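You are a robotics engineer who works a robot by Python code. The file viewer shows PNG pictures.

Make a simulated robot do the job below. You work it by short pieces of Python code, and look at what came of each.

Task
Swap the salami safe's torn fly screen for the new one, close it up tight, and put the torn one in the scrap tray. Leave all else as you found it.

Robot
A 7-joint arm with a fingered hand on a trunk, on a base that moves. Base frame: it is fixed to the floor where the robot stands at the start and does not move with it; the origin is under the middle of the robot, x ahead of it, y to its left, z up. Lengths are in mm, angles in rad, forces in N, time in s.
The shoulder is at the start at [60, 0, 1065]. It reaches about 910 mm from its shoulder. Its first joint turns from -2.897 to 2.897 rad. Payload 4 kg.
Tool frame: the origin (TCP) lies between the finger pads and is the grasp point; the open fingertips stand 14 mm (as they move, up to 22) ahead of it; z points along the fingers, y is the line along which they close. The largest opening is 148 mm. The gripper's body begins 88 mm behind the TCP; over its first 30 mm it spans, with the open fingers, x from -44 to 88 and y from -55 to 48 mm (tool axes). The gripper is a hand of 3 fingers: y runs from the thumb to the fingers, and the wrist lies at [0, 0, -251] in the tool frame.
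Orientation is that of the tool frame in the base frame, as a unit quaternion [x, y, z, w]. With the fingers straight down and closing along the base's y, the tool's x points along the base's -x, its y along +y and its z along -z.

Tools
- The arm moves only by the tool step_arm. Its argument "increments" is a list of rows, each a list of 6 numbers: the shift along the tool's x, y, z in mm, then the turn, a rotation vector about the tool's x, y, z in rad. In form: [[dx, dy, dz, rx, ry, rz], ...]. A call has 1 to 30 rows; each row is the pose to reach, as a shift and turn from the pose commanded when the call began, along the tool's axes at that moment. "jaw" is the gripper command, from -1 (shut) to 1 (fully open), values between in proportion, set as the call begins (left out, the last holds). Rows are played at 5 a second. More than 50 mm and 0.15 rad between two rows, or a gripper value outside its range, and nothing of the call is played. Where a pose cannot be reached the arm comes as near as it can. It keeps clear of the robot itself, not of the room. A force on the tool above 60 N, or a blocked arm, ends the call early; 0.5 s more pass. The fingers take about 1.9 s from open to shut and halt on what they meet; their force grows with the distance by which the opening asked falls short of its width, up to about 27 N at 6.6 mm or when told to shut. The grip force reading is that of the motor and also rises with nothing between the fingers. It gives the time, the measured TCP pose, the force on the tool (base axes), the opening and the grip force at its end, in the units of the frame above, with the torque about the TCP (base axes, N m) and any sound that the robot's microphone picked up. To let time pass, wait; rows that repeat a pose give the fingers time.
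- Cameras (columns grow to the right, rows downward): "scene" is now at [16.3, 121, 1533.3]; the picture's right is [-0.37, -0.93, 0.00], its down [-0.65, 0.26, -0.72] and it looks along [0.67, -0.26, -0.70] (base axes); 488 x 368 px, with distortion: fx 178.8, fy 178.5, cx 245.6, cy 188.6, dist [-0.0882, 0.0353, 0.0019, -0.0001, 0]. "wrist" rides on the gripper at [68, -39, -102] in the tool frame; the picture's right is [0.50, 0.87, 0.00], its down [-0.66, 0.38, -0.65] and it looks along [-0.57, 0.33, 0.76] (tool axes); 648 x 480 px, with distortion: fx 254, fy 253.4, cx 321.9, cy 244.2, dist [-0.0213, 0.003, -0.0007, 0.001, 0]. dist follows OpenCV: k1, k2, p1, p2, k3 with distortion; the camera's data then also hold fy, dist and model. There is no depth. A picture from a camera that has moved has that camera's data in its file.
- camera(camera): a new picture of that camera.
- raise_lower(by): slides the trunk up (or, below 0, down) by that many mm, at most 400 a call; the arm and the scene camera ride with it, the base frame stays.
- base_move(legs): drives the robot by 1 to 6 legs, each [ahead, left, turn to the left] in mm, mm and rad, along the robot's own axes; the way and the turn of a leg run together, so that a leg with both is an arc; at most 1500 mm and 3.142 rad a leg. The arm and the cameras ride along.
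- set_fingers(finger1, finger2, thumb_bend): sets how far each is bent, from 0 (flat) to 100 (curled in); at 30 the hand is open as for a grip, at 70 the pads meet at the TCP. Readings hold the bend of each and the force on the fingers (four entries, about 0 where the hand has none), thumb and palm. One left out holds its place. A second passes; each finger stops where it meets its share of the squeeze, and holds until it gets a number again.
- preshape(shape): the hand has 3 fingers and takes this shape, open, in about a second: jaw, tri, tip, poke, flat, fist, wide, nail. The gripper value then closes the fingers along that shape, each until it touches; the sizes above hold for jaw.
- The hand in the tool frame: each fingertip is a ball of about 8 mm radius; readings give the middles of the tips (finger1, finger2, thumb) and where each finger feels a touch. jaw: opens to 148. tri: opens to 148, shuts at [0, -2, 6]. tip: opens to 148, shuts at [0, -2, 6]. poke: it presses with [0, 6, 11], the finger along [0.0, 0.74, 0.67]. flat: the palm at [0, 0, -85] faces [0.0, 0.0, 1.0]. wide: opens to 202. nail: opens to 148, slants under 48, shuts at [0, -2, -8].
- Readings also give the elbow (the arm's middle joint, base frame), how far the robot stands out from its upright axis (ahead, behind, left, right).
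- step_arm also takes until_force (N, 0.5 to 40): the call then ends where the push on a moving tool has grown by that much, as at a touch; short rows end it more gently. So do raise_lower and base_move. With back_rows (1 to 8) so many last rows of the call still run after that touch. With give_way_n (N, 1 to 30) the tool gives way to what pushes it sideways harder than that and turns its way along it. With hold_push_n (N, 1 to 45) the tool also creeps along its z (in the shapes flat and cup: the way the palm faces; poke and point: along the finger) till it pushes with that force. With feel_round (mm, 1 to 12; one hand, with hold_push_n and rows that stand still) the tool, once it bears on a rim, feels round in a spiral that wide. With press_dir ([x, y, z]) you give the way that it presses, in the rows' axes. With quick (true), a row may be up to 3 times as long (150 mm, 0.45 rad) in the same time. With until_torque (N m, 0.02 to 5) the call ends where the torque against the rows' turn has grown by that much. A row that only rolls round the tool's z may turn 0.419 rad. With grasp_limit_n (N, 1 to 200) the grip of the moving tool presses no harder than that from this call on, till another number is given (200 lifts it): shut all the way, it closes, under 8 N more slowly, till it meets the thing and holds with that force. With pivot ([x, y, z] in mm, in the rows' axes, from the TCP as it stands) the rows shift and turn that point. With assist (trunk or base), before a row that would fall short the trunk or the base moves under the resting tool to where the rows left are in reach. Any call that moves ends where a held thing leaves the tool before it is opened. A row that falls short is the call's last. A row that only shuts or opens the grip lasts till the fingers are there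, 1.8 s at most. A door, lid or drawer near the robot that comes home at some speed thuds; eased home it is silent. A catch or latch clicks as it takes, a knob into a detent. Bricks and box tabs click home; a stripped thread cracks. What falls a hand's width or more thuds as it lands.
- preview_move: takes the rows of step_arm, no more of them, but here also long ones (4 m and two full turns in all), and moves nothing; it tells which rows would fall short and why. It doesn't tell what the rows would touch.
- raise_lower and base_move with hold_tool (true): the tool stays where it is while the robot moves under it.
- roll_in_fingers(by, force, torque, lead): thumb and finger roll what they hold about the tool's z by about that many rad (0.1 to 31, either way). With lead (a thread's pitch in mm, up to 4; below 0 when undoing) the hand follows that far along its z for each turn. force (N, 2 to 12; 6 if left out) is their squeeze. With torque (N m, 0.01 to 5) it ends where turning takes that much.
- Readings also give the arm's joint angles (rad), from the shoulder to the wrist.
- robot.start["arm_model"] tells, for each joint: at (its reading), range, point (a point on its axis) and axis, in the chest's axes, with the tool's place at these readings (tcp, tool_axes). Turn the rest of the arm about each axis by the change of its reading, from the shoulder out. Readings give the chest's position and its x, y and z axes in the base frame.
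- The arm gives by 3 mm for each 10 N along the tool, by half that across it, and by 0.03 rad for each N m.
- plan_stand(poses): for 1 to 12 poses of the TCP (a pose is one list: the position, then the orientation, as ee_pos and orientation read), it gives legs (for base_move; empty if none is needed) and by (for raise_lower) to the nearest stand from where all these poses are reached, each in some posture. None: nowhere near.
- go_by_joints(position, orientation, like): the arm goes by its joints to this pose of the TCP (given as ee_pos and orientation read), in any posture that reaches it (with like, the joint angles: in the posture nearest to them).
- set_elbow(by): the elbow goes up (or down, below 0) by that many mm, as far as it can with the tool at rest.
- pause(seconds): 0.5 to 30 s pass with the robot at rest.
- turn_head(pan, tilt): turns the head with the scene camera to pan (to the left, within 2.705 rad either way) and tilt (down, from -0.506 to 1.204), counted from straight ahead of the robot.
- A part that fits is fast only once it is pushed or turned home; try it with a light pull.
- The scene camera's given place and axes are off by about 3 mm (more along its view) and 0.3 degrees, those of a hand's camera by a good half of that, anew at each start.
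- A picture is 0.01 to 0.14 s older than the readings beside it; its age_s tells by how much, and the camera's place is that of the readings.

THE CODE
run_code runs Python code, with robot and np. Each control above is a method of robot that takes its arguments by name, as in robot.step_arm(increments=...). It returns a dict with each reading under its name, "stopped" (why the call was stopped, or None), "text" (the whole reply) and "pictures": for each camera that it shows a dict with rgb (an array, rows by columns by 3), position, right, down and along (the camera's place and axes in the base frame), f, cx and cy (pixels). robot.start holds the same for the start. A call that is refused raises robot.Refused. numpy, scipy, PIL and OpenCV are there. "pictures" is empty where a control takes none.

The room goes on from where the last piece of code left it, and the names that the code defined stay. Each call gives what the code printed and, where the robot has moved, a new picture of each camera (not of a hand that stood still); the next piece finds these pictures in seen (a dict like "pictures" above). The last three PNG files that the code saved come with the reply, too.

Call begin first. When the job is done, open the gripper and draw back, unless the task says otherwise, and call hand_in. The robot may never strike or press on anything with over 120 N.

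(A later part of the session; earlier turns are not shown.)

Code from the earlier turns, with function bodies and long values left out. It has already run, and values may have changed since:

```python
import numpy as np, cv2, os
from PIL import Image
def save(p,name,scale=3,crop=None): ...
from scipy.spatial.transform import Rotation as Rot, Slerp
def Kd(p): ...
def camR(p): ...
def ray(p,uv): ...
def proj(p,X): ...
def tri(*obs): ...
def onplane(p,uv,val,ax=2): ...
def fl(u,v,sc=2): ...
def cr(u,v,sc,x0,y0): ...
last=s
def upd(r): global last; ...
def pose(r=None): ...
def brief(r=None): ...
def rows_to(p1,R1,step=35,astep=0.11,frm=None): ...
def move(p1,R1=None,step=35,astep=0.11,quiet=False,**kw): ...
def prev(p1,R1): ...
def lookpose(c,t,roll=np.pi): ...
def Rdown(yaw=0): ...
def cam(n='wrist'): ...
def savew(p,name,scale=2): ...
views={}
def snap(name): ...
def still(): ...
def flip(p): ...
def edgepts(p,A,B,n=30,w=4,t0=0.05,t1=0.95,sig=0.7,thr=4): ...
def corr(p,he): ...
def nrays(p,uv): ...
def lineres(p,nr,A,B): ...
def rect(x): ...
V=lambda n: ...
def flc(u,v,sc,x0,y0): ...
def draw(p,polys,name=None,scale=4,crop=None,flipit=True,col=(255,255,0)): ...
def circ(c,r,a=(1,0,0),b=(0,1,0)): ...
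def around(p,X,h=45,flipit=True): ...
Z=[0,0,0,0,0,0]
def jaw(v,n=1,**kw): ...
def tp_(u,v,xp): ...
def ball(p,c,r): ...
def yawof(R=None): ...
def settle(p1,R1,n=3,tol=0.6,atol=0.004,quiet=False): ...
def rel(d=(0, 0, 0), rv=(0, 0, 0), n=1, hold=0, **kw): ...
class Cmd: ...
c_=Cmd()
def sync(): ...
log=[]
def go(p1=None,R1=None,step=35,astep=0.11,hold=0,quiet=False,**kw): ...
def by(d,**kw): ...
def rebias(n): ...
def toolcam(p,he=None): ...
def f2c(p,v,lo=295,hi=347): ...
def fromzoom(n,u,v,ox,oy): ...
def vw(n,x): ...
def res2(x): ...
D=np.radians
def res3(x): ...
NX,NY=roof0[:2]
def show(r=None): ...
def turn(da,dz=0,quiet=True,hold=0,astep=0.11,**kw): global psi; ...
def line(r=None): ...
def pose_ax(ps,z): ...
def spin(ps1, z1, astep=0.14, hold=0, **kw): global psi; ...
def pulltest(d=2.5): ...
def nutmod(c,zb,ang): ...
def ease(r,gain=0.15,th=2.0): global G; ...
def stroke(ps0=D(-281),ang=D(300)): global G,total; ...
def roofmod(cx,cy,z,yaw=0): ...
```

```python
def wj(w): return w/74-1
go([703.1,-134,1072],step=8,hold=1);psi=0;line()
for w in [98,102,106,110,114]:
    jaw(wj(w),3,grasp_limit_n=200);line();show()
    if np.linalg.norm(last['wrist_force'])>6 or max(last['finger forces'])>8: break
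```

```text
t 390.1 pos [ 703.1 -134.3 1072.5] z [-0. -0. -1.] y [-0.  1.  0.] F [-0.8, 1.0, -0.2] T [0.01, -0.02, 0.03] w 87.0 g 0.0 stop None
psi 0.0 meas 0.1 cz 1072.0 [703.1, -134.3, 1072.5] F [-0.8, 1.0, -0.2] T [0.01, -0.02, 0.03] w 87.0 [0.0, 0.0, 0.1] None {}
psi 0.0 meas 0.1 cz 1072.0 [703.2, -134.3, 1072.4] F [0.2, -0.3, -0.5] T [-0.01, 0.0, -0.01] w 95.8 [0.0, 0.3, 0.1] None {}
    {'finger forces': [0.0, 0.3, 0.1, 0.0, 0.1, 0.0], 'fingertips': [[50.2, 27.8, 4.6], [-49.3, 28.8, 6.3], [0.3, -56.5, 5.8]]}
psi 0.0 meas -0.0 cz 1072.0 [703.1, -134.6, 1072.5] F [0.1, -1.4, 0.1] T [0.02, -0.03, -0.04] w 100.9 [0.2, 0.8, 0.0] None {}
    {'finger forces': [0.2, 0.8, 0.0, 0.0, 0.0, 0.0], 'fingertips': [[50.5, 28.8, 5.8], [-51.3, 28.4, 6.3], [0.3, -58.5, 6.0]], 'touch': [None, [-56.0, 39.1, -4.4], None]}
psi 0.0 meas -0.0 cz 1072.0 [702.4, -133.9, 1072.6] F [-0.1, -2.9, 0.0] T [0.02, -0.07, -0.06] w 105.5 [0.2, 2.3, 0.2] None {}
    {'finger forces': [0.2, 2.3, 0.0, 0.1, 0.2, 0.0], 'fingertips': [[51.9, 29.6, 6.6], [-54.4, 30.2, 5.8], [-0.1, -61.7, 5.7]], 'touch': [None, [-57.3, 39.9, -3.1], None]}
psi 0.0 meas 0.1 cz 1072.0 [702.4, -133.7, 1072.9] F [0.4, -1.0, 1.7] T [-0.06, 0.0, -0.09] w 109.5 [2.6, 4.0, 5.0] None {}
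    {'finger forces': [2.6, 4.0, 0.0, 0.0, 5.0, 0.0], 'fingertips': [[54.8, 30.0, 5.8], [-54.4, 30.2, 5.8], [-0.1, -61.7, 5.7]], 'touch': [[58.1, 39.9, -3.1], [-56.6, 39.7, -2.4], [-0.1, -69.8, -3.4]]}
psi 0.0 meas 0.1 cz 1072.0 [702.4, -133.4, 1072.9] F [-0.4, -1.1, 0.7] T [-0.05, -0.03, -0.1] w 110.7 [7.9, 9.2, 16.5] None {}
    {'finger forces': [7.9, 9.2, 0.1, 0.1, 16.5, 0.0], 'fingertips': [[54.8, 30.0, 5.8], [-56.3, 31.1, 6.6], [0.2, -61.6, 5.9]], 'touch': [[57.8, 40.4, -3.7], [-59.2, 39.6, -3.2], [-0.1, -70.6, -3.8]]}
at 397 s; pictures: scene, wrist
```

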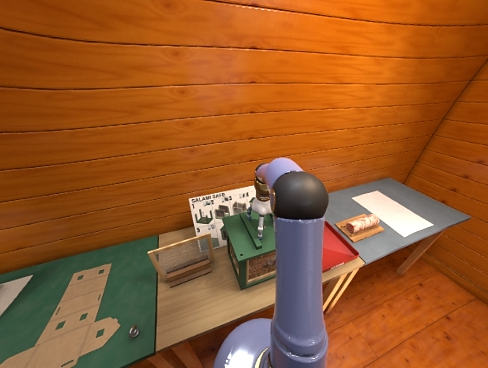

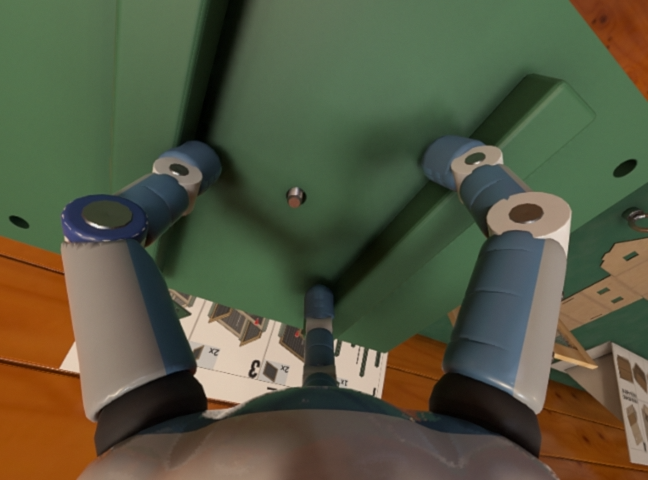

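```python
jaw(wj(119),3);still();line();show();snap('g0')
for k in range(5):
    by([0,0,1.5],quiet=True);still();line();show()
    if last['wrist_force'][2]<-14: break
snap('g1')
```

```text
psi 0.0 meas 0.1 cz 1072.0 [702.3, -134.3, 1072.7] F [-0.5, -3.1, -0.3] T [0.12, 0.01, -0.01] w 111.1 [15.7, 16.9, 29.1] None {}
    {'finger forces': [15.7, 16.9, 0.0, 0.1, 29.1, 0.0], 'fingertips': [[57.8, 31.5, 5.6], [-57.2, 31.7, 5.9], [0.1, -61.0, 5.4]], 'touch': [[60.2, 41.1, -2.1], [-60.4, 41.4, -3.6], [0.8, -68.6, -2.4]]}
psi 0.0 meas 0.1 cz 1073.5 [703.5, -134.6, 1073.8] F [-0.3, -3.4, -2.7] T [-0.01, 0.03, -0.05] w 112.8 [17.4, 18.1, 31.3] None {}
    {'finger forces': [17.4, 18.1, 0.0, 0.1, 31.3, 0.0], 'fingertips': [[59.0, 34.4, 6.1], [-58.6, 33.9, 5.8], [-0.2, -58.9, 4.8]], 'touch': [[61.3, 42.1, -4.0], [-61.3, 41.9, -3.4], [0.3, -68.5, -2.2]]}
psi 0.0 meas 0.1 cz 1075.0 [703.6, -134.8, 1074.1] F [-0.8, -3.2, -5.8] T [-0.09, 0.01, 0.03] w 112.7 [16.6, 18.2, 31.4] None {}
    {'finger forces': [16.6, 18.2, 0.0, 0.1, 31.4, 0.0], 'fingertips': [[59.0, 34.4, 6.1], [-58.6, 33.9, 5.8], [-0.2, -58.9, 4.8]], 'touch': [[61.4, 42.2, -3.2], [-61.1, 42.2, -2.5], [-0.2, -67.9, -2.9]]}
psi 0.0 meas 0.1 cz 1076.5 [702.7, -135.4, 1073.1] F [-1.7, -3.4, -7.1] T [-0.01, 0.07, -0.03] w 112.2 [16.9, 18.3, 31.5] None {}
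    {'finger forces': [16.9, 18.3, 0.0, 0.0, 31.5, 0.0], 'fingertips': [[59.0, 34.4, 6.1], [-58.6, 33.9, 5.8], [-0.2, -58.9, 4.8]], 'touch': [[61.3, 41.8, -2.8], [-61.3, 42.1, -3.2], [0.1, -68.2, -2.8]]}
psi 0.0 meas 0.0 cz 1078.0 [703.0, -136.3, 1073.7] F [-0.7, -2.6, -6.7] T [0.09, 0.06, -0.04] w 113.0 [16.5, 18.2, 31.2] None {}
    {'finger forces': [16.5, 18.2, 0.1, 0.1, 31.2, 0.0], 'fingertips': [[59.0, 34.4, 6.1], [-58.6, 33.9, 5.8], [-0.2, -58.9, 4.8]], 'touch': [[61.1, 42.0, -1.1], [-60.9, 42.6, -3.0], [0.3, -67.6, -3.3]]}
psi 0.0 meas 0.1 cz 1079.5 [704.2, -135.4, 1075.6] F [-1.6, -3.3, -6.8] T [0.04, 0.09, -0.08] w 112.4 [16.1, 17.4, 30.3] None {}
    {'finger forces': [16.1, 17.4, 0.0, 0.0, 30.3, 0.0], 'fingertips': [[59.0, 34.4, 6.1], [-58.6, 33.9, 5.8], [-0.2, -58.9, 4.8]], 'touch': [[60.7, 41.6, -2.0], [-61.1, 41.7, -2.4], [-0.3, -68.1, -3.1]]}
at 408 s; pictures: scene, wrist
```

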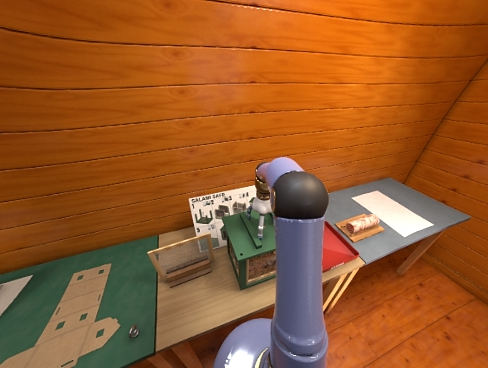

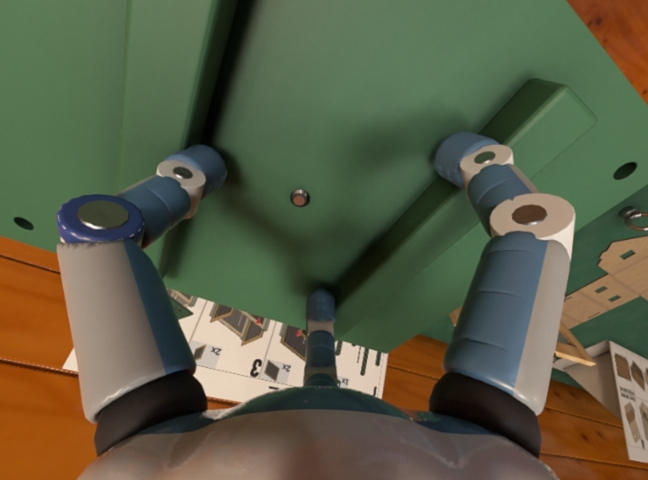

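```python
by([-0.3,-1.3,1.5],quiet=True);still();line()
by([0,0,2],quiet=True);still();line();show();snap('g2')
upd(robot.pause(seconds=12));line();show();snap('g3')
def inhand(n):
    return toolcam(views[n])
def holec(p,uv0,r=12,thr=0.55):
    im=p['rgb'].astype(float)[...,1];u0,v0=int(round(uv0[0])),int(round(uv0[1]));x0=max(0,u0-r);y0=max(0,v0-r)
    w=im[y0:v0+r+1,x0:u0+r+1];bg=np.percentile(w,70);m=np.clip((bg*0.85-w)/(bg*0.85-w.min()+1e-6)*1.6,0,1)
    yy,xx=np.mgrid[:w.shape[0],:w.shape[1]];return np.array([(xx*m).sum()/m.sum()+x0,(yy*m).sum()/m.sum()+y0])
for n in ['g0','g1','g2','g3']: print(n,holec(views[n],(23,223),16),holec(views[n],(625,170),18))
```

```text
psi 0.0 meas 0.0 cz 1081.0 [703.3, -135.8, 1077.7] F [-1.7, 0.2, -6.6] T [0.11, 0.1, -0.05] w 112.2 [14.8, 17.3, 30.8] None {}
psi 0.0 meas 0.1 cz 1083.0 [704.8, -136.4, 1081.1] F [-0.3, -0.1, -5.4] T [0.04, 0.0, -0.01] w 112.1 [13.9, 17.2, 30.5] None {}
    {'finger forces': [13.9, 17.2, 0.0, 0.1, 30.5, 0.0], 'fingertips': [[59.0, 34.4, 6.1], [-58.6, 33.9, 5.8], [-0.2, -58.9, 4.8]], 'touch': [[60.3, 42.7, -2.5], [-60.1, 42.3, -2.8], [0.2, -67.3, -1.4]]}
psi 0.0 meas 0.0 cz 1083.0 [704.7, -136.3, 1081.1] F [-0.3, 0.0, -5.8] T [0.07, 0.04, 0.01] w 114.3 [18.8, 9.9, 27.9] None {}
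    {'finger forces': [18.8, 9.9, 0.1, 0.1, 27.9, 0.0], 'fingertips': [[59.1, 32.6, 7.3], [-58.6, 33.9, 5.8], [-0.2, -58.9, 4.8]], 'touch': [[62.7, 40.9, 5.0], [-60.4, 41.8, -1.1], [0.7, -67.8, -2.1]]}
g0 [ 18.73 223.08] [624.86 168.94]
g1 [ 23.31 222.92] [625.33 170.42]
g2 [ 23.53 222.9 ] [624.49 170.86]
g3 [ 18.05 227.6 ] [622.3  169.16]
at 426 s; pictures: scene, wrist
```

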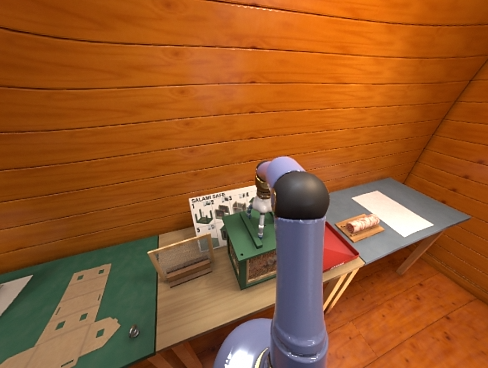

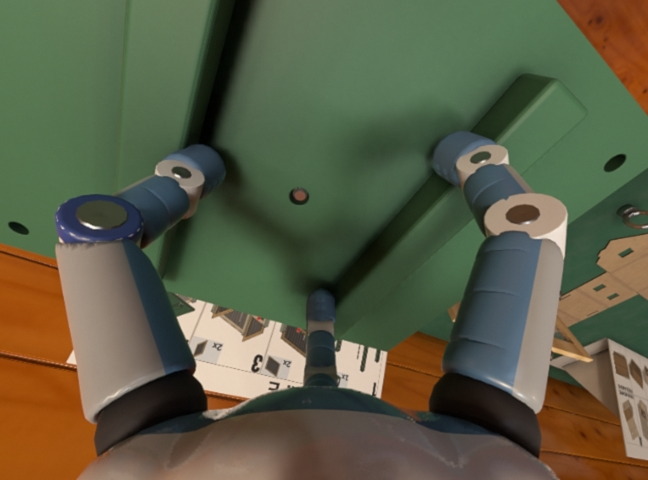

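```python
def fitroof(p,x0,edges=True):
    # roof pose (x,y,z,rotvec) in the frame of picture p, from its two corner holes, centre hole and edges
    pass
for k in range(4):
    upd(robot.pause(seconds=2.5));line();show();p=snap('tmp');print(last['bend'],holec(p,(18,228),16),holec(p,(614,162),16))
Image.fromarray(np.vstack([flip(views['g2'])[200:420],flip(views['g3'])[200:420],flip(views['tmp'])[200:420]])).resize((1296,1320),Image.BICUBIC).save('a.png')
```

```text
psi 0.0 meas 0.1 cz 1083.0 [704.9, -136.4, 1081.0] F [-0.1, 0.2, -5.7] T [0.09, 0.03, 0.0] w 112.2 [18.9, 9.5, 28.0] None {}
    {'finger forces': [18.9, 9.5, 0.1, 0.0, 28.0, 0.0], 'fingertips': [[58.5, 34.4, 5.4], [-58.6, 33.9, 5.8], [-0.2, -58.9, 4.8]], 'touch': [[60.9, 42.0, 1.2], [-61.0, 41.6, -1.7], [0.2, -67.5, -1.4]]}
[38.0, 37.0, 41.0] [ 18.96 226.71] [616.27 163.35]
psi 0.0 meas 0.1 cz 1083.0 [704.9, -136.4, 1081.0] F [0.8, -0.1, -5.5] T [0.06, -0.01, 0.01] w 112.8 [19.7, 9.8, 28.4] None {}
    {'finger forces': [19.7, 9.8, 0.1, 0.0, 28.4, 0.0], 'fingertips': [[59.0, 34.1, 5.7], [-58.9, 33.6, 7.2], [-0.2, -58.9, 4.8]], 'touch': [[62.1, 41.6, 1.1], [-60.8, 42.2, -1.1], [-0.3, -67.6, -2.0]]}
[38.0, 37.0, 41.0] [ 19.41 226.12] [617.23 163.81]
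psi 0.0 meas 0.1 cz 1083.0 [704.8, -136.4, 1081.0] F [0.2, 0.4, -5.1] T [0.07, 0.02, 0.05] w 112.1 [18.7, 9.3, 27.3] None {}
    {'finger forces': [18.7, 9.3, 0.0, 0.0, 27.3, 0.0], 'fingertips': [[59.0, 34.1, 5.7], [-58.3, 34.2, 6.5], [-0.2, -58.9, 4.8]], 'touch': [[61.1, 42.7, 3.2], [-59.8, 42.2, -0.8], [-0.7, -68.1, -2.1]]}
[38.0, 38.0, 41.0] [ 18.42 225.94] [615.63 164.16]
psi 0.0 meas 0.2 cz 1083.0 [704.8, -136.4, 1081.0] F [0.0, -1.7, -5.9] T [0.1, 0.0, 0.02] w 112.6 [18.4, 9.6, 27.2] None {}
    {'finger forces': [18.4, 9.6, 0.0, 0.0, 27.2, 0.1], 'fingertips': [[59.0, 34.1, 5.7], [-58.3, 34.2, 6.5], [-0.2, -58.9, 4.8]], 'touch': [[60.8, 41.7, 3.2], [-60.1, 42.0, -1.1], [0.0, -67.7, -1.6]]}
[38.0, 38.0, 41.0] [ 18.28 225.59] [615.44 164.33]
at 437 s; pictures: scene, wrist, a.png
```

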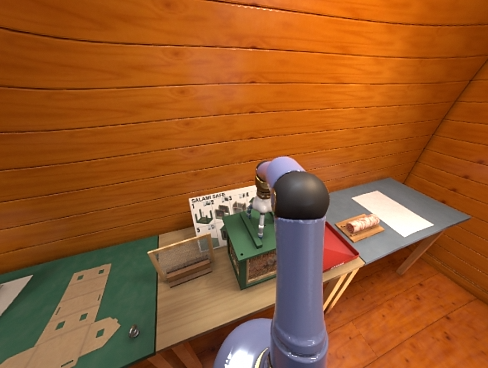

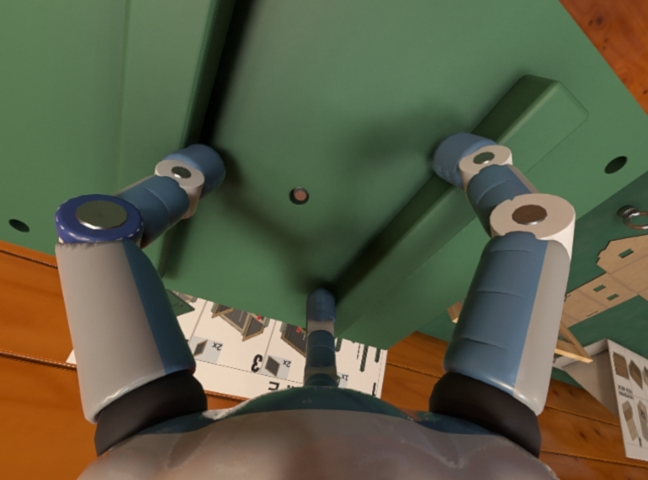

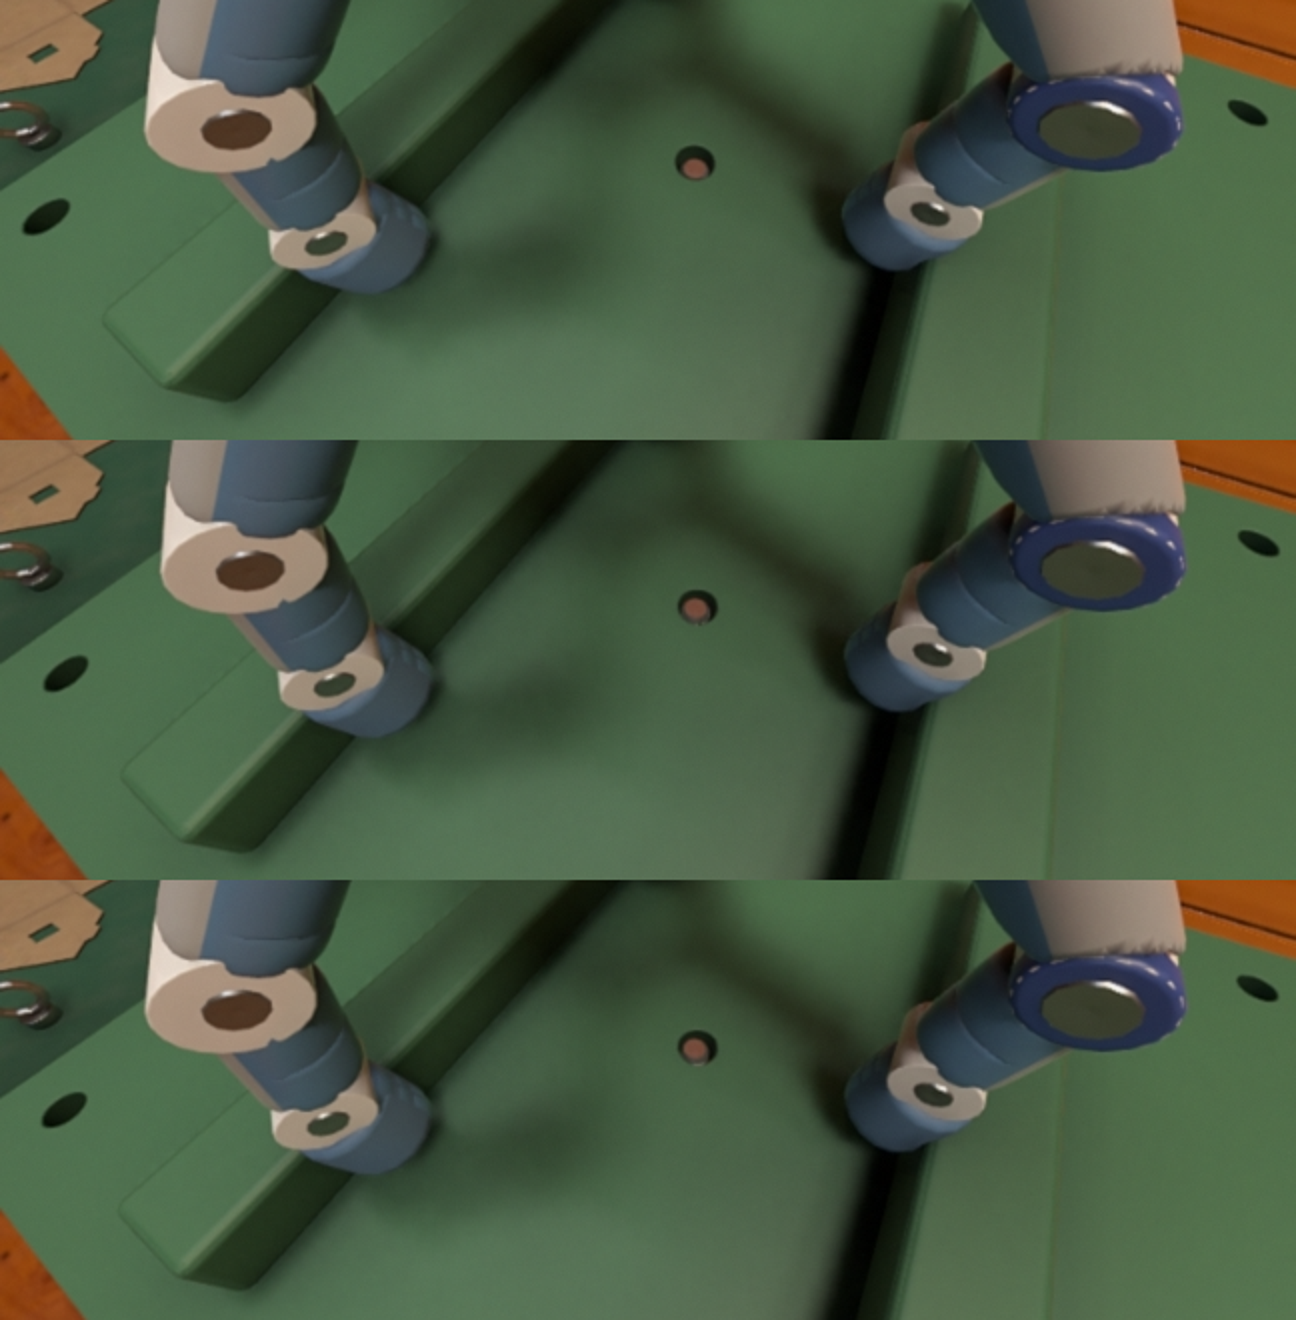

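```python
for k in range(12):
    by([0,0,-1.5],quiet=True,hold=1);line()
    if last['wrist_force'][2]>-0.5: break
jaw(wj(96),3);line();show();snap('g4')
draw(V('g4'),roofmod(NX,NY,1055),'a.png',2)
```

```text
psi 0.0 meas 0.2 cz 1081.5 [704.0, -134.2, 1079.4] F [0.0, 0.5, -5.5] T [0.05, 0.02, 0.02] w 113.0 [18.1, 9.9, 27.0] None {}
psi 0.0 meas 0.2 cz 1080.0 [703.9, -136.5, 1079.6] F [-1.0, 0.8, -5.0] T [0.07, 0.01, 0.04] w 113.0 [18.0, 9.7, 27.1] None {}
psi 0.0 meas 0.3 cz 1078.5 [702.7, -136.0, 1077.0] F [-0.5, -0.3, -5.2] T [0.13, 0.1, 0.08] w 112.9 [17.5, 9.7, 26.0] None {}
psi 0.0 meas 0.3 cz 1077.0 [704.3, -136.6, 1075.2] F [-0.2, -0.5, -3.4] T [0.08, 0.15, 0.1] w 110.3 [17.6, 9.6, 26.5] None {}
psi 0.0 meas 0.5 cz 1075.5 [704.3, -136.7, 1075.4] F [0.1, -0.7, 0.9] T [0.25, 0.06, 0.17] w 112.0 [17.1, 11.0, 26.8] None {}
psi 0.0 meas 0.2 cz 1075.5 [704.4, -136.7, 1075.0] F [0.0, 0.9, 0.1] T [-0.03, 0.03, -0.01] w 93.8 [0.0, 0.1, 0.0] stopped in row 3: the held thing left the tool; the commanded pose is now the measured one {}
    {'finger forces': [0.0, 0.1, 0.1, 0.0, 0.0, 0.1], 'fingertips': [[48.2, 27.5, 5.6], [-48.5, 26.9, 5.8], [0.0, -55.6, 6.0]]}
at 444 s; pictures: scene, wrist, a.png
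```

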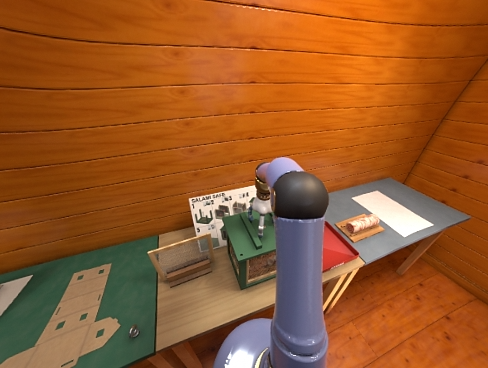

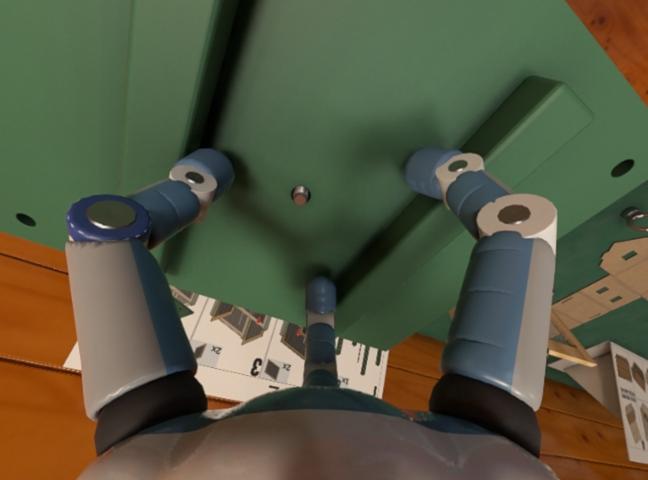

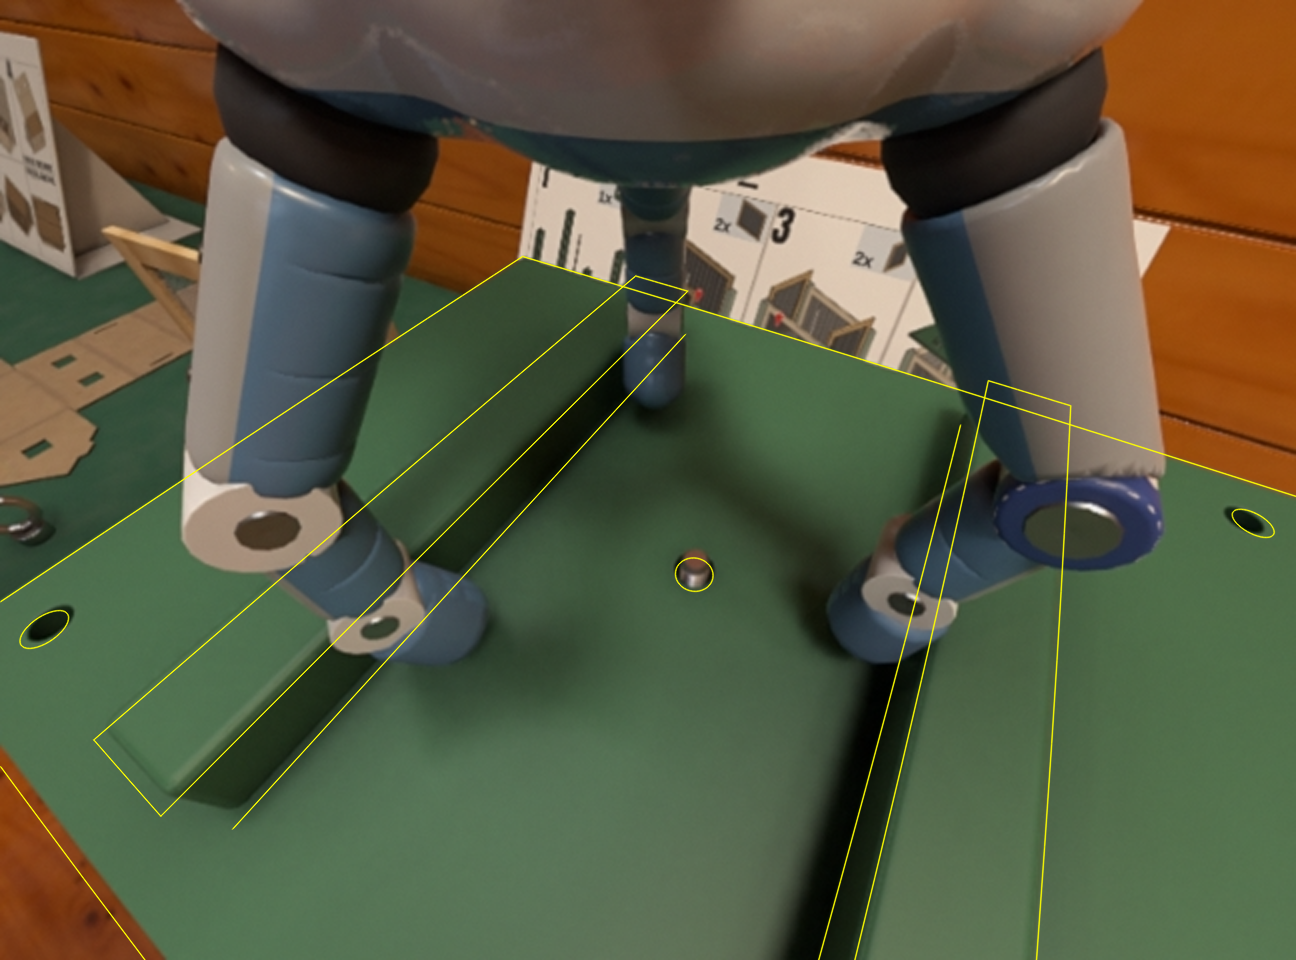

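```python
def jaw(v,n=1,**kw):
    r=upd(robot.step_arm(increments=[Z]*n,jaw=float(v),**kw))
    if r['stopped']: sync()
    return r
sync();log.clear()
for d in [(0,0,4),(0,0,4),(0,0,-4),(0,0,-4)]: by(d,quiet=True)
rebias(4)
go([703.1,-134.6,1071.2],Rdown(0),hold=1);line()
jaw(wj(104),2);jaw(wj(109),3);line();show();print(last['bend'])
r=upd(robot.set_fingers(thumb_bend=39));line();show();print(last['bend'])
```

```text
bias [-0.42 -0.05  1.4 ] [ 0.   -0.03 -0.  ]
t 447.2 pos [ 703.6 -134.7 1070.8] z [-0. -0. -1.] y [-0.  1.  0.] F [0.2, -0.1, -0.5] T [0.0, 0.01, 0.01] w 94.9 g 0.1 stop None
psi 0.0 meas 0.2 cz 1071.2 [703.6, -134.7, 1070.8] F [0.2, -0.1, -0.5] T [0.0, 0.01, 0.01] w 94.9 [0.0, 0.1, 0.0] None {}
psi 0.0 meas 0.2 cz 1071.2 [702.5, -134.6, 1071.0] F [0.3, -0.6, 1.4] T [-0.09, -0.08, -0.01] w 107.6 [1.9, 2.9, 4.7] None {}
    {'finger forces': [1.9, 2.9, 0.0, 0.0, 4.7, 0.1], 'fingertips': [[53.5, 30.1, 6.3], [-54.3, 30.1, 6.4], [-0.2, -61.2, 5.6]], 'touch': [[58.5, 39.6, -4.9], [-57.7, 39.4, -5.2], [0.3, -70.1, -5.0]]}
[41.0, 41.0, 41.0]
psi 0.0 meas 0.3 cz 1071.2 [702.7, -135.2, 1070.6] F [0.6, 0.0, 2.0] T [0.21, 0.0, 0.06] w 90.9 [3.5, 4.0, 6.1] None {}
    {'finger forces': [3.5, 4.0, 0.0, 0.0, 6.1, 0.1], 'fingertips': [[53.5, 30.1, 6.3], [-54.3, 30.1, 6.4], [-0.6, -61.2, 5.4]], 'touch': [[58.2, 40.2, -5.0], [-58.7, 40.2, -5.0], [-0.1, -70.2, -5.4]]}
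[41.0, 41.0, 41.0]
at 451 s; pictures: scene, wrist
```

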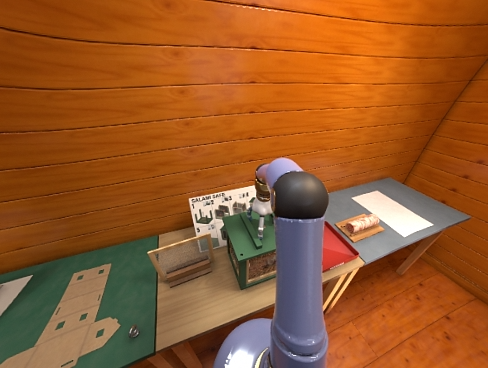

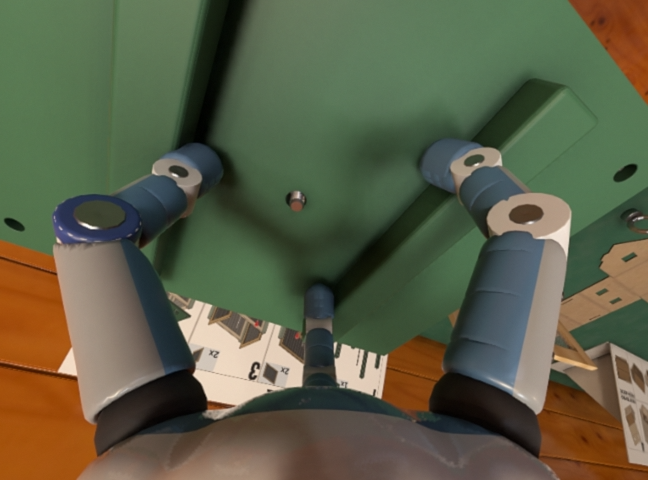

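```python
for b in [38,36.5,35,33,31]:
    r=upd(robot.set_fingers(thumb_bend=b));print(b,last['bend']);line();show()
    if last['finger forces'][4]>26 or np.linalg.norm(last['wrist_force'])>8: break
```

```text
38 [42.0, 41.0, 41.0]
psi 0.0 meas 0.3 cz 1071.2 [703.2, -132.0, 1071.4] F [0.4, 3.8, 3.2] T [0.29, 0.03, 0.05] w 91.1 [5.9, 6.3, 14.7] None {}
    {'finger forces': [5.9, 6.3, 0.0, 0.1, 14.7, 0.0], 'fingertips': [[54.2, 28.0, 5.9], [-55.5, 27.2, 6.4], [0.4, -63.6, 5.1]], 'touch': [[57.6, 37.6, -3.3], [-58.9, 36.9, -5.5], [-0.1, -72.6, -6.2]]}
36.5 [42.0, 42.0, 40.0]
psi 0.0 meas 0.3 cz 1071.2 [702.8, -131.4, 1071.4] F [-0.5, 5.5, 3.0] T [0.26, -0.01, 0.03] w 91.4 [7.3, 7.5, 19.7] None {}
    {'finger forces': [7.3, 7.5, 0.0, 0.0, 19.7, 0.0], 'fingertips': [[54.3, 26.3, 6.4], [-55.3, 26.5, 6.0], [0.0, -65.7, 4.9]], 'touch': [[57.9, 37.4, -4.4], [-59.1, 35.1, -4.8], [0.2, -73.7, -5.5]]}
35 [42.0, 42.0, 41.0]
psi 0.0 meas 0.2 cz 1071.2 [702.8, -131.9, 1071.6] F [-1.1, 3.5, 3.9] T [-0.18, 0.0, 0.02] w 91.4 [4.3, 4.5, 13.2] None {}
    {'finger forces': [4.3, 4.5, 0.0, 0.0, 13.2, 0.0], 'fingertips': [[54.3, 26.3, 6.4], [-55.3, 26.5, 6.0], [0.1, -65.1, 6.4]], 'touch': [[57.4, 37.3, -4.3], [-58.7, 36.5, -4.0], [0.1, -72.9, -4.9]]}
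33 [42.0, 41.0, 38.0]
psi 0.0 meas 0.3 cz 1071.2 [702.7, -132.5, 1072.3] F [-0.5, 3.2, 5.1] T [-0.05, 0.0, 0.06] w 92.0 [5.5, 5.7, 15.0] None {}
    {'finger forces': [5.5, 5.7, 0.0, 0.0, 15.0, 0.0], 'fingertips': [[53.9, 28.4, 5.9], [-56.1, 26.6, 5.8], [0.8, -65.1, 7.7]], 'touch': [[58.1, 38.0, -4.6], [-59.2, 37.3, -5.6], [-0.4, -71.6, -1.0]]}
31 [42.0, 41.0, 32.0]
psi 0.0 meas 0.2 cz 1071.2 [703.6, -132.6, 1072.5] F [-1.8, 4.3, 6.1] T [0.2, 0.03, -0.08] w 92.4 [6.7, 5.9, 19.1] None {}
    {'finger forces': [6.7, 5.9, 0.0, 0.1, 19.1, 0.0], 'fingertips': [[54.4, 26.7, 5.1], [-56.1, 26.6, 5.8], [0.1, -64.6, 12.1]], 'touch': [[57.3, 37.0, -4.0], [-58.9, 36.9, -2.4], [0.1, -72.2, 11.4]]}
at 456 s; pictures: scene, wrist
```

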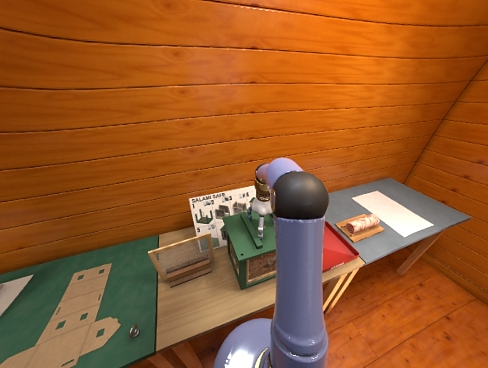

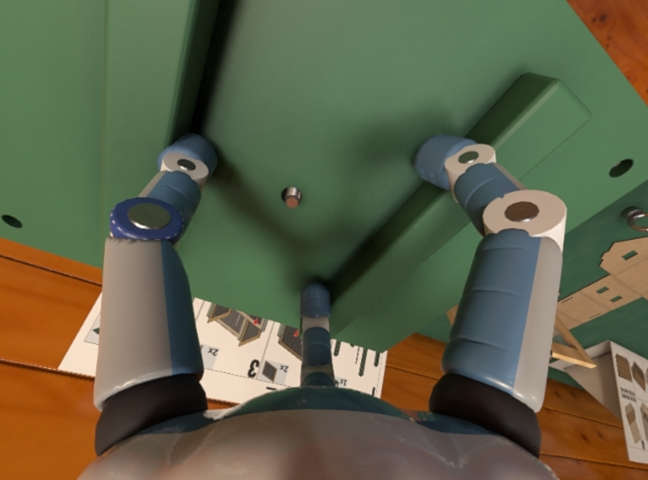

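```python
upd(robot.set_fingers(thumb_bend=45));line()
jaw(wj(96),3);line();show()
go([703.1,-134.6,1071.0],Rdown(0),hold=1);line()
for w in (104,110,116): jaw(wj(w),3)
still();line();show()
def hol(p,a=(20,223),b=(623,170)): return holec(p,a,18),holec(p,b,20)
p=snap('g0');print(hol(p))
F=np.array(last['wrist_force']);by([F[0]*.3,F[1]*.4,0],quiet=True)
for k in range(5):
    by([0,0,2],quiet=True);line()
for k in range(6):
    upd(robot.pause(seconds=5));line();show();p=snap('g1');print(hol(p))
```

```text
psi 0.0 meas 0.2 cz 1071.2 [703.1, -134.8, 1070.8] F [-0.5, 1.1, 1.6] T [0.32, 0.03, 0.02] w 90.9 [4.6, 3.6, 9.1] None {}
psi 0.0 meas 0.1 cz 1071.2 [702.7, -134.0, 1070.5] F [-0.7, -1.1, 0.5] T [0.02, -0.01, -0.01] w 88.1 [0.1, 0.0, 0.0] None {}
    {'finger forces': [0.1, 0.0, 0.0, 0.0, 0.0, 0.0], 'fingertips': [[42.4, 24.9, 5.7], [-41.9, 24.1, 6.3], [-0.6, -53.5, 5.7]]}
t 459.0 pos [ 702.7 -133.9 1070.5] z [ 0.  0. -1.] y [-0.  1. -0.] F [-0.6, -0.3, -0.4] T [0.01, -0.01, 0.0] w 95.6 g 0.0 stop None
psi 0.0 meas 0.1 cz 1071.0 [702.7, -133.9, 1070.5] F [-0.6, -0.3, -0.4] T [0.01, -0.01, 0.0] w 95.6 [0.0, 0.0, 0.1] None {}
psi 0.0 meas -0.0 cz 1071.0 [703.0, -134.7, 1072.7] F [-0.8, -1.5, 3.2] T [-0.01, -0.08, -0.02] w 112.4 [12.4, 12.4, 23.0] None {}
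    {'finger forces': [12.4, 12.4, 0.0, 0.1, 23.0, 0.0], 'fingertips': [[55.9, 30.4, 7.2], [-56.8, 30.3, 5.9], [-0.3, -61.3, 5.3]], 'touch': [[59.2, 39.8, -5.4], [-58.7, 39.4, -3.8], [-0.5, -69.8, -4.4]]}
(array([ 17.  , 223.88]), array([625.85, 170.76]))
psi 0.0 meas -0.0 cz 1073.0 [702.1, -134.5, 1070.8] F [-0.3, -1.5, -1.2] T [0.05, 0.01, -0.06] w 109.8 [14.6, 13.8, 27.0] None {}
psi 0.0 meas 0.1 cz 1075.0 [702.5, -135.1, 1072.2] F [0.5, -2.1, -4.9] T [0.04, -0.01, -0.06] w 110.9 [15.1, 14.7, 28.0] None {}
psi 0.0 meas 0.1 cz 1077.0 [703.0, -135.3, 1074.1] F [-0.2, -0.8, -5.2] T [0.05, 0.03, -0.04] w 109.4 [15.4, 14.8, 29.3] None {}
psi 0.0 meas 0.1 cz 1079.0 [701.9, -135.7, 1076.2] F [-1.0, -0.7, -5.3] T [0.02, 0.04, 0.03] w 110.5 [14.6, 15.1, 29.1] None {}
psi 0.0 meas 0.1 cz 1081.0 [702.7, -135.1, 1079.1] F [-0.3, -0.7, -4.5] T [-0.01, 0.0, -0.02] w 110.3 [15.6, 15.1, 29.6] None {}
psi 0.0 meas 0.2 cz 1081.0 [703.1, -135.6, 1078.3] F [1.1, -2.0, -4.5] T [0.06, 0.05, 0.03] w 110.2 [14.9, 15.9, 29.3] None {}
    {'finger forces': [14.9, 15.9, 0.0, 0.1, 29.3, 0.0], 'fingertips': [[58.3, 33.2, 5.8], [-57.0, 32.8, 6.8], [-0.4, -58.9, 5.2]], 'touch': [[60.8, 42.0, -3.9], [-60.6, 41.0, -3.7], [0.4, -68.1, -4.3]]}
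(array([ 19.3 , 225.37]), array([624.79, 172.88]))
psi 0.0 meas 0.2 cz 1081.0 [703.1, -135.5, 1078.4] F [-0.6, -1.3, -4.3] T [0.06, 0.08, 0.0] w 111.1 [14.3, 16.8, 29.1] None {}
    {'finger forces': [14.3, 16.8, 0.0, 0.0, 29.1, 0.0], 'fingertips': [[58.3, 33.2, 5.8], [-58.2, 33.2, 6.3], [-0.4, -58.9, 5.2]], 'touch': [[59.8, 41.6, -3.4], [-60.3, 42.3, -4.1], [0.0, -68.2, -4.2]]}
(array([ 19.42, 225.32]), array([624.6 , 172.53]))
psi 0.0 meas 0.2 cz 1081.0 [703.1, -135.5, 1078.4] F [-0.4, -1.6, -5.0] T [0.08, 0.0, -0.01] w 110.2 [13.9, 16.3, 28.8] None {}
    {'finger forces': [13.9, 16.3, 0.0, 0.0, 28.8, 0.0], 'fingertips': [[56.9, 33.4, 5.8], [-57.2, 32.5, 6.5], [-0.4, -58.9, 5.2]], 'touch': [[60.5, 41.8, -3.6], [-59.7, 42.2, -4.1], [0.4, -68.3, -4.3]]}
(array([ 19.55, 225.01]), array([624.8, 172.6]))
psi 0.0 meas 0.2 cz 1081.0 [703.1, -135.5, 1078.6] F [-0.1, -1.7, -3.6] T [0.13, 0.07, 0.07] w 110.1 [13.8, 16.5, 28.5] None {}
    {'finger forces': [13.8, 16.5, 0.1, 0.1, 28.5, 0.1], 'fingertips': [[56.8, 33.0, 5.4], [-57.2, 32.5, 6.5], [-0.4, -58.9, 5.2]], 'touch': [[59.2, 42.0, -3.7], [-58.5, 41.2, -4.1], [-0.4, -67.4, -4.3]]}
(array([ 19.27, 225.95]), array([623.98, 171.28]))
psi 0.0 meas 0.2 cz 1081.0 [703.1, -135.4, 1078.6] F [-0.2, -2.0, -4.4] T [0.09, 0.1, 0.04] w 110.8 [14.8, 15.1, 28.2] None {}
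    {'finger forces': [14.8, 15.1, 0.0, 0.0, 28.2, 0.0], 'fingertips': [[57.4, 33.1, 6.4], [-57.2, 32.5, 6.5], [-0.4, -58.9, 5.2]], 'touch': [[59.4, 42.6, -3.2], [-58.3, 41.7, -2.4], [0.5, -68.1, -3.5]]}
(array([ 19.43, 225.92]), array([624.19, 170.99]))
psi 0.0 meas 0.2 cz 1081.0 [703.0, -135.5, 1078.5] F [0.0, -1.6, -4.8] T [0.15, 0.12, 0.06] w 109.7 [15.8, 13.6, 27.8] None {}
    {'finger forces': [15.8, 13.6, 0.1, 0.0, 27.8, 0.0], 'fingertips': [[57.4, 33.1, 6.4], [-57.2, 32.5, 6.5], [-0.4, -58.9, 5.2]], 'touch': [[59.4, 42.2, -2.8], [-58.7, 42.3, -4.6], [0.5, -67.8, -4.2]]}
(array([ 19.1 , 226.39]), array([623.88, 171.03]))
at 500 s; pictures: scene, wrist
```

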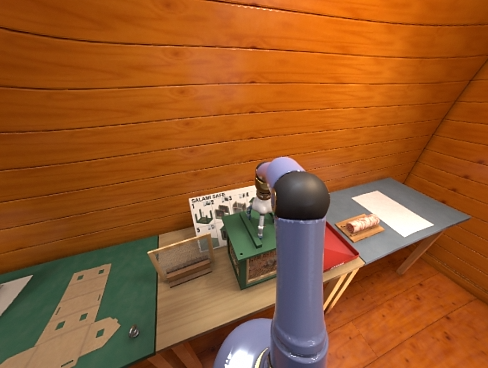

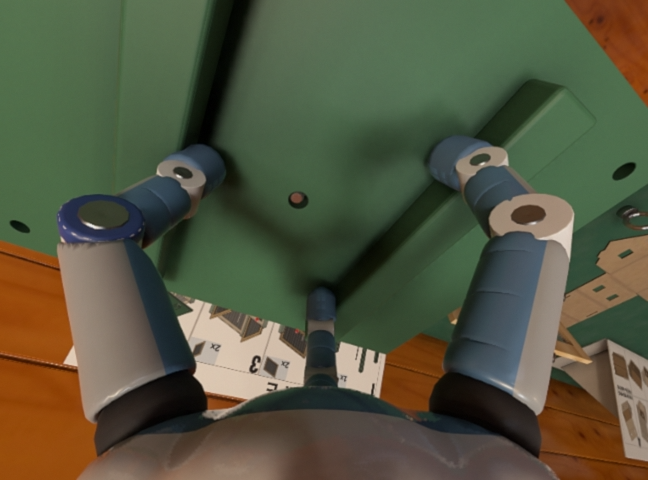

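```python
print('badge',tri((V('r3'),fl(840,428)),(V('h3'),(647-402,479-219)),(V('h4'),(647-172,479-265))))
for z in (880,920,960): print(z,onplane(V('h2'),(647-559,479-410),z),onplane(V('h4'),(647-176,479-255),z))
prev([580,212,830],Rdown(0))
```

```text
badge (array([417.21,  31.11, 916.22]), array([7.16, 7.23, 7.33]))
880 [343.72 -31.37 880.  ] [403.29  78.64 880.  ]
920 [374.5  -27.24 920.  ] [427.78  45.15 920.  ]
960 [405.29 -23.1  960.  ] [452.26  11.66 960.  ]
every row is in reach
fingertips at the last pose, as now bent (base frame): [[525.0, 245.0, 823.0], [639.0, 245.0, 822.0], [581.0, 153.0, 825.0]]
at 501 s; pictures: scene, wrist
```

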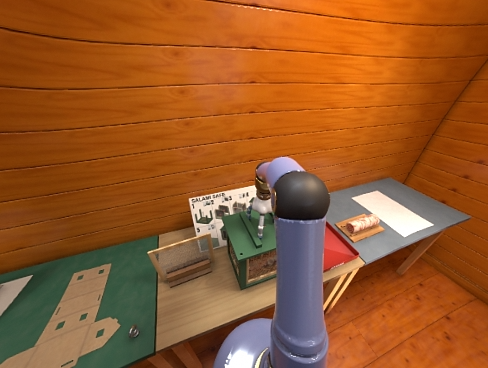

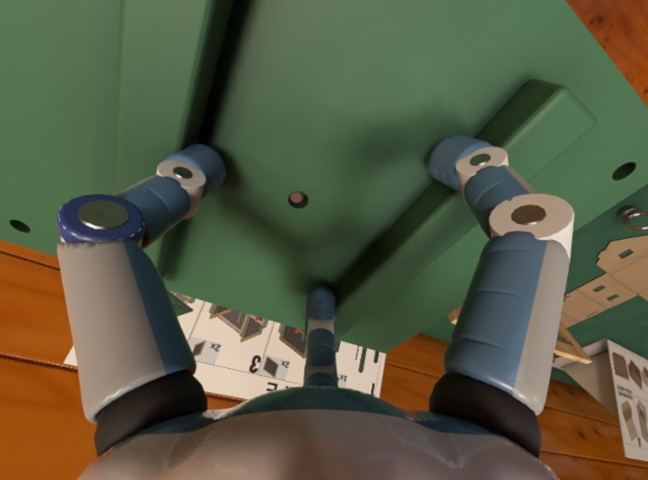

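```python
by([0,-0.5,12],step=3,quiet=True);line()
by([0,0,22],step=6,quiet=True);line();show();p=snap('g2');print(hol(p))
assert last['wrist_force'][2]<-3.5 and last['finger forces'][4]>20
def smooth(p1,R1=None,vmax=25,**kw):
    # eased straight move in one call
    p1=np.array(p1,float);R1=c_.R if R1 is None else R1
    d=c_.R.T@(p1-c_.p);rv=Rot.from_matrix(c_.R.T@R1).as_rotvec()
    n=int(np.clip(np.ceil(max(np.linalg.norm(d)/vmax,np.linalg.norm(rv)/0.1)*1.57),3,30))
    ss=(1-np.cos(np.pi*np.arange(1,n+1)/n))/2
    r=upd(robot.step_arm(increments=[list(map(float,np.r_[d*t,rv*t])) for t in ss],**kw))
    if r['stopped']: sync()
    else:
        c_.p,c_.R=p1,R1;pp,RR=pose();log.append((pp-c_.p,Rot.from_matrix(RR@c_.R.T).as_rotvec()))
    return r
r=smooth([582,212,1115],vmax=28);line();show();p=snap('g3');print(hol(p))
assert not r['stopped'] and last['wrist_force'][2]<-3.5
r=smooth([582,212,880],vmax=25);line();show();p=snap('g4');print(hol(p))
```

```text
psi 0.0 meas 0.1 cz 1093.0 [702.7, -135.7, 1090.2] F [-0.2, 0.6, -5.2] T [0.05, 0.01, 0.0] w 110.5 [14.6, 13.5, 27.8] None {}
psi 0.0 meas 0.1 cz 1115.0 [702.1, -136.0, 1112.3] F [0.0, -0.6, -5.6] T [0.08, -0.01, -0.01] w 109.2 [14.4, 13.4, 27.5] None {}
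    {'finger forces': [14.4, 13.4, 0.0, 0.1, 27.5, 0.0], 'fingertips': [[57.4, 33.1, 6.4], [-57.2, 32.5, 6.5], [-0.4, -58.9, 5.2]], 'touch': [[59.5, 41.9, -2.9], [-60.1, 41.8, -3.6], [0.0, -68.0, -3.9]]}
(array([ 19.9 , 225.57]), array([623.75, 171.21]))
psi 0.0 meas 0.1 cz 1115.0 [581.6, 214.0, 1114.6] F [0.5, 0.3, -5.8] T [0.09, -0.03, -0.04] w 111.1 [13.8, 13.0, 26.5] None {}
    {'finger forces': [13.8, 13.0, 0.1, 0.0, 26.5, 0.0], 'fingertips': [[57.5, 33.8, 5.9], [-57.2, 32.5, 6.5], [-0.4, -58.9, 5.2]], 'touch': [[60.2, 42.4, -2.5], [-60.6, 42.2, -2.8], [0.3, -67.6, -3.1]]}
(array([ 20.19, 225.41]), array([623.06, 172.05]))
psi 0.0 meas 0.1 cz 880.0 [582.2, 215.0, 875.6] F [0.8, -0.6, -5.4] T [0.08, 0.0, 0.04] w 109.9 [12.9, 13.4, 26.2] None {}
    {'finger forces': [12.9, 13.4, 0.0, 0.0, 26.2, 0.0], 'fingertips': [[57.5, 33.8, 5.9], [-57.2, 32.5, 6.5], [0.0, -60.1, 5.5]], 'touch': [[60.1, 42.1, -1.7], [-59.9, 41.7, -3.4], [1.2, -68.2, -2.4]]}
(array([ 19.35, 225.63]), array([620.77, 171.45]))
at 513 s; pictures: scene, wrist
```

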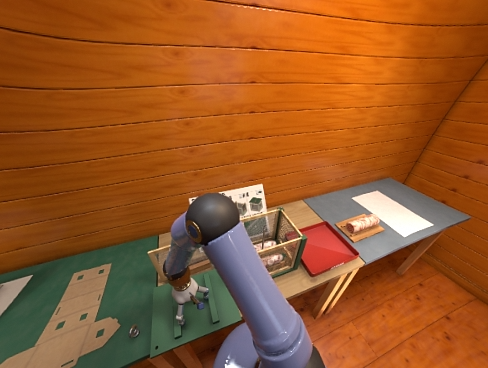

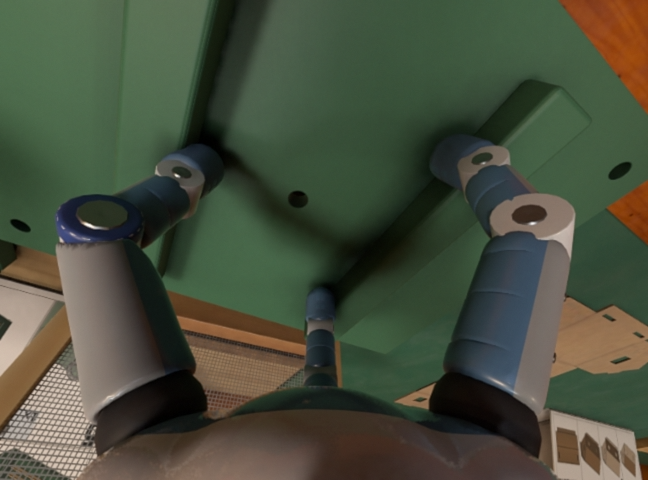

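```python
r=smooth([582,210,843],vmax=10);line()
for k in range(12):
    by([0,0,-1.5],quiet=True);line()
    if last['wrist_force'][2]>0: break
assert last['wrist_force'][2]>-0.5
roof_tcp=pose()[0]
jaw(wj(94),3);line();snap('g5')
by([0,0,70],step=15);still();snap('g6')
```

```text
psi 0.0 meas 0.1 cz 843.0 [581.6, 210.3, 841.7] F [-1.0, -1.0, -5.7] T [0.05, 0.0, -0.04] w 109.8 [13.0, 13.3, 26.2] None {}
psi 0.0 meas 0.1 cz 841.5 [583.3, 211.6, 839.5] F [0.0, 0.3, -5.9] T [0.07, -0.01, 0.01] w 109.7 [12.8, 13.6, 26.1] None {}
psi 0.0 meas 0.1 cz 840.0 [582.1, 211.4, 838.8] F [-0.3, 0.2, -5.6] T [0.06, 0.03, 0.02] w 109.7 [12.6, 13.6, 26.1] None {}
psi 0.0 meas 0.1 cz 838.5 [583.6, 211.6, 835.8] F [0.3, 0.4, -5.6] T [0.06, 0.01, 0.04] w 109.7 [12.7, 13.5, 26.1] None {}
psi 0.0 meas 0.2 cz 837.0 [581.9, 211.8, 834.3] F [0.3, 0.4, -4.2] T [0.22, 0.1, -0.01] w 111.5 [12.8, 14.0, 25.7] None {}
psi 0.0 meas 0.1 cz 835.5 [582.4, 212.0, 833.7] F [0.4, 0.3, -3.6] T [0.12, 0.14, -0.05] w 110.6 [12.5, 14.2, 26.3] None {}
psi 0.0 meas 0.0 cz 834.0 [582.2, 211.6, 833.4] F [-0.1, -0.4, 0.3] T [0.03, 0.28, -0.03] w 109.6 [13.2, 13.8, 27.7] None {}
psi 0.0 meas 0.1 cz 834.0 [581.0, 209.5, 834.0] F [0.2, 0.0, 0.4] T [0.0, -0.01, 0.03] w 45.6 [0.1, 0.0, 0.0] stopped in row 3: the held thing left the tool; the commanded pose is now the measured one {}
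t 521.4 pos [581.9 210.7 903.7] z [ 0.  0. -1.] y [-0.  1. -0.] F [0.1, 0.1, -0.7] T [0.02, 0.0, 0.0] w 93.3 g 0.1 stop None
at 522 s; pictures: scene, wrist
```

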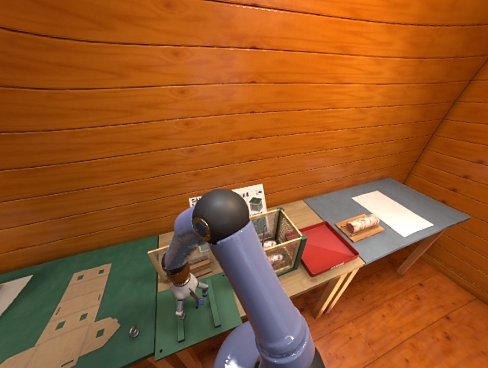

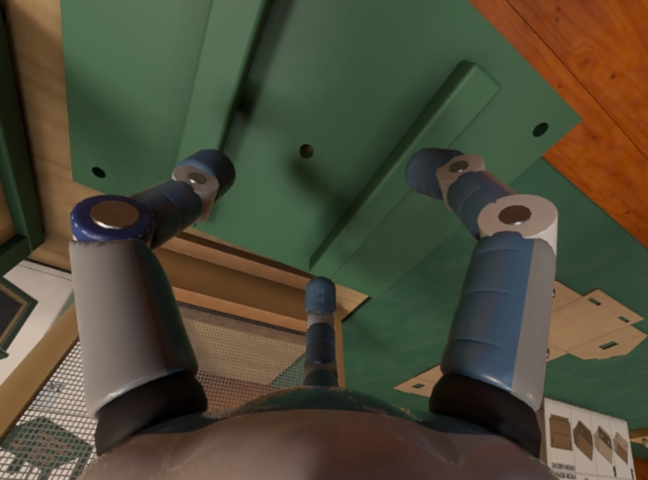

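```python
go([582,211,1180]);upd(robot.preshape(shape='wide'))
log.clear()
go([640,-150,1200],Rdown(D(-30)));still();snap('o1');savew(views['o1'],'a.png',2)
go([720,-150,1200],Rdown(D(-210)));still();snap('o2');savew(views['o2'],'b.png',2)
```

```text
t 524.0 pos [ 584.4  211.1 1178.3] z [ 0.  0. -1.] y [-0.  1.  0.] F [-0.2, -0.6, -0.9] T [0.02, 0.03, 0.0] w 93.6 g 0.1 stop None
t 527.7 pos [ 643.8 -150.5 1196.5] z [-0.  0. -1.] y [ 0.49  0.87 -0.  ] F [-0.5, 0.3, -0.4] T [-0.02, -0.02, 0.02] w 201.2 g 0.1 stop None
t 533.2 pos [ 703.8 -149.4 1197. ] z [ 0.  0. -1.] y [-0.95 -0.32 -0.  ] F [-0.2, -0.1, 0.4] T [0.01, 0.03, 0.0] w 201.2 g 0.0 stop None
   >> out of reach, approached as far as the arm can: row 23 (row 23: joint 6, 7 at its end (1 is at the shoulder); short by 3.0 mm and 0.07 rad)
at 534 s; pictures: scene, wrist, a.png, b.png
```

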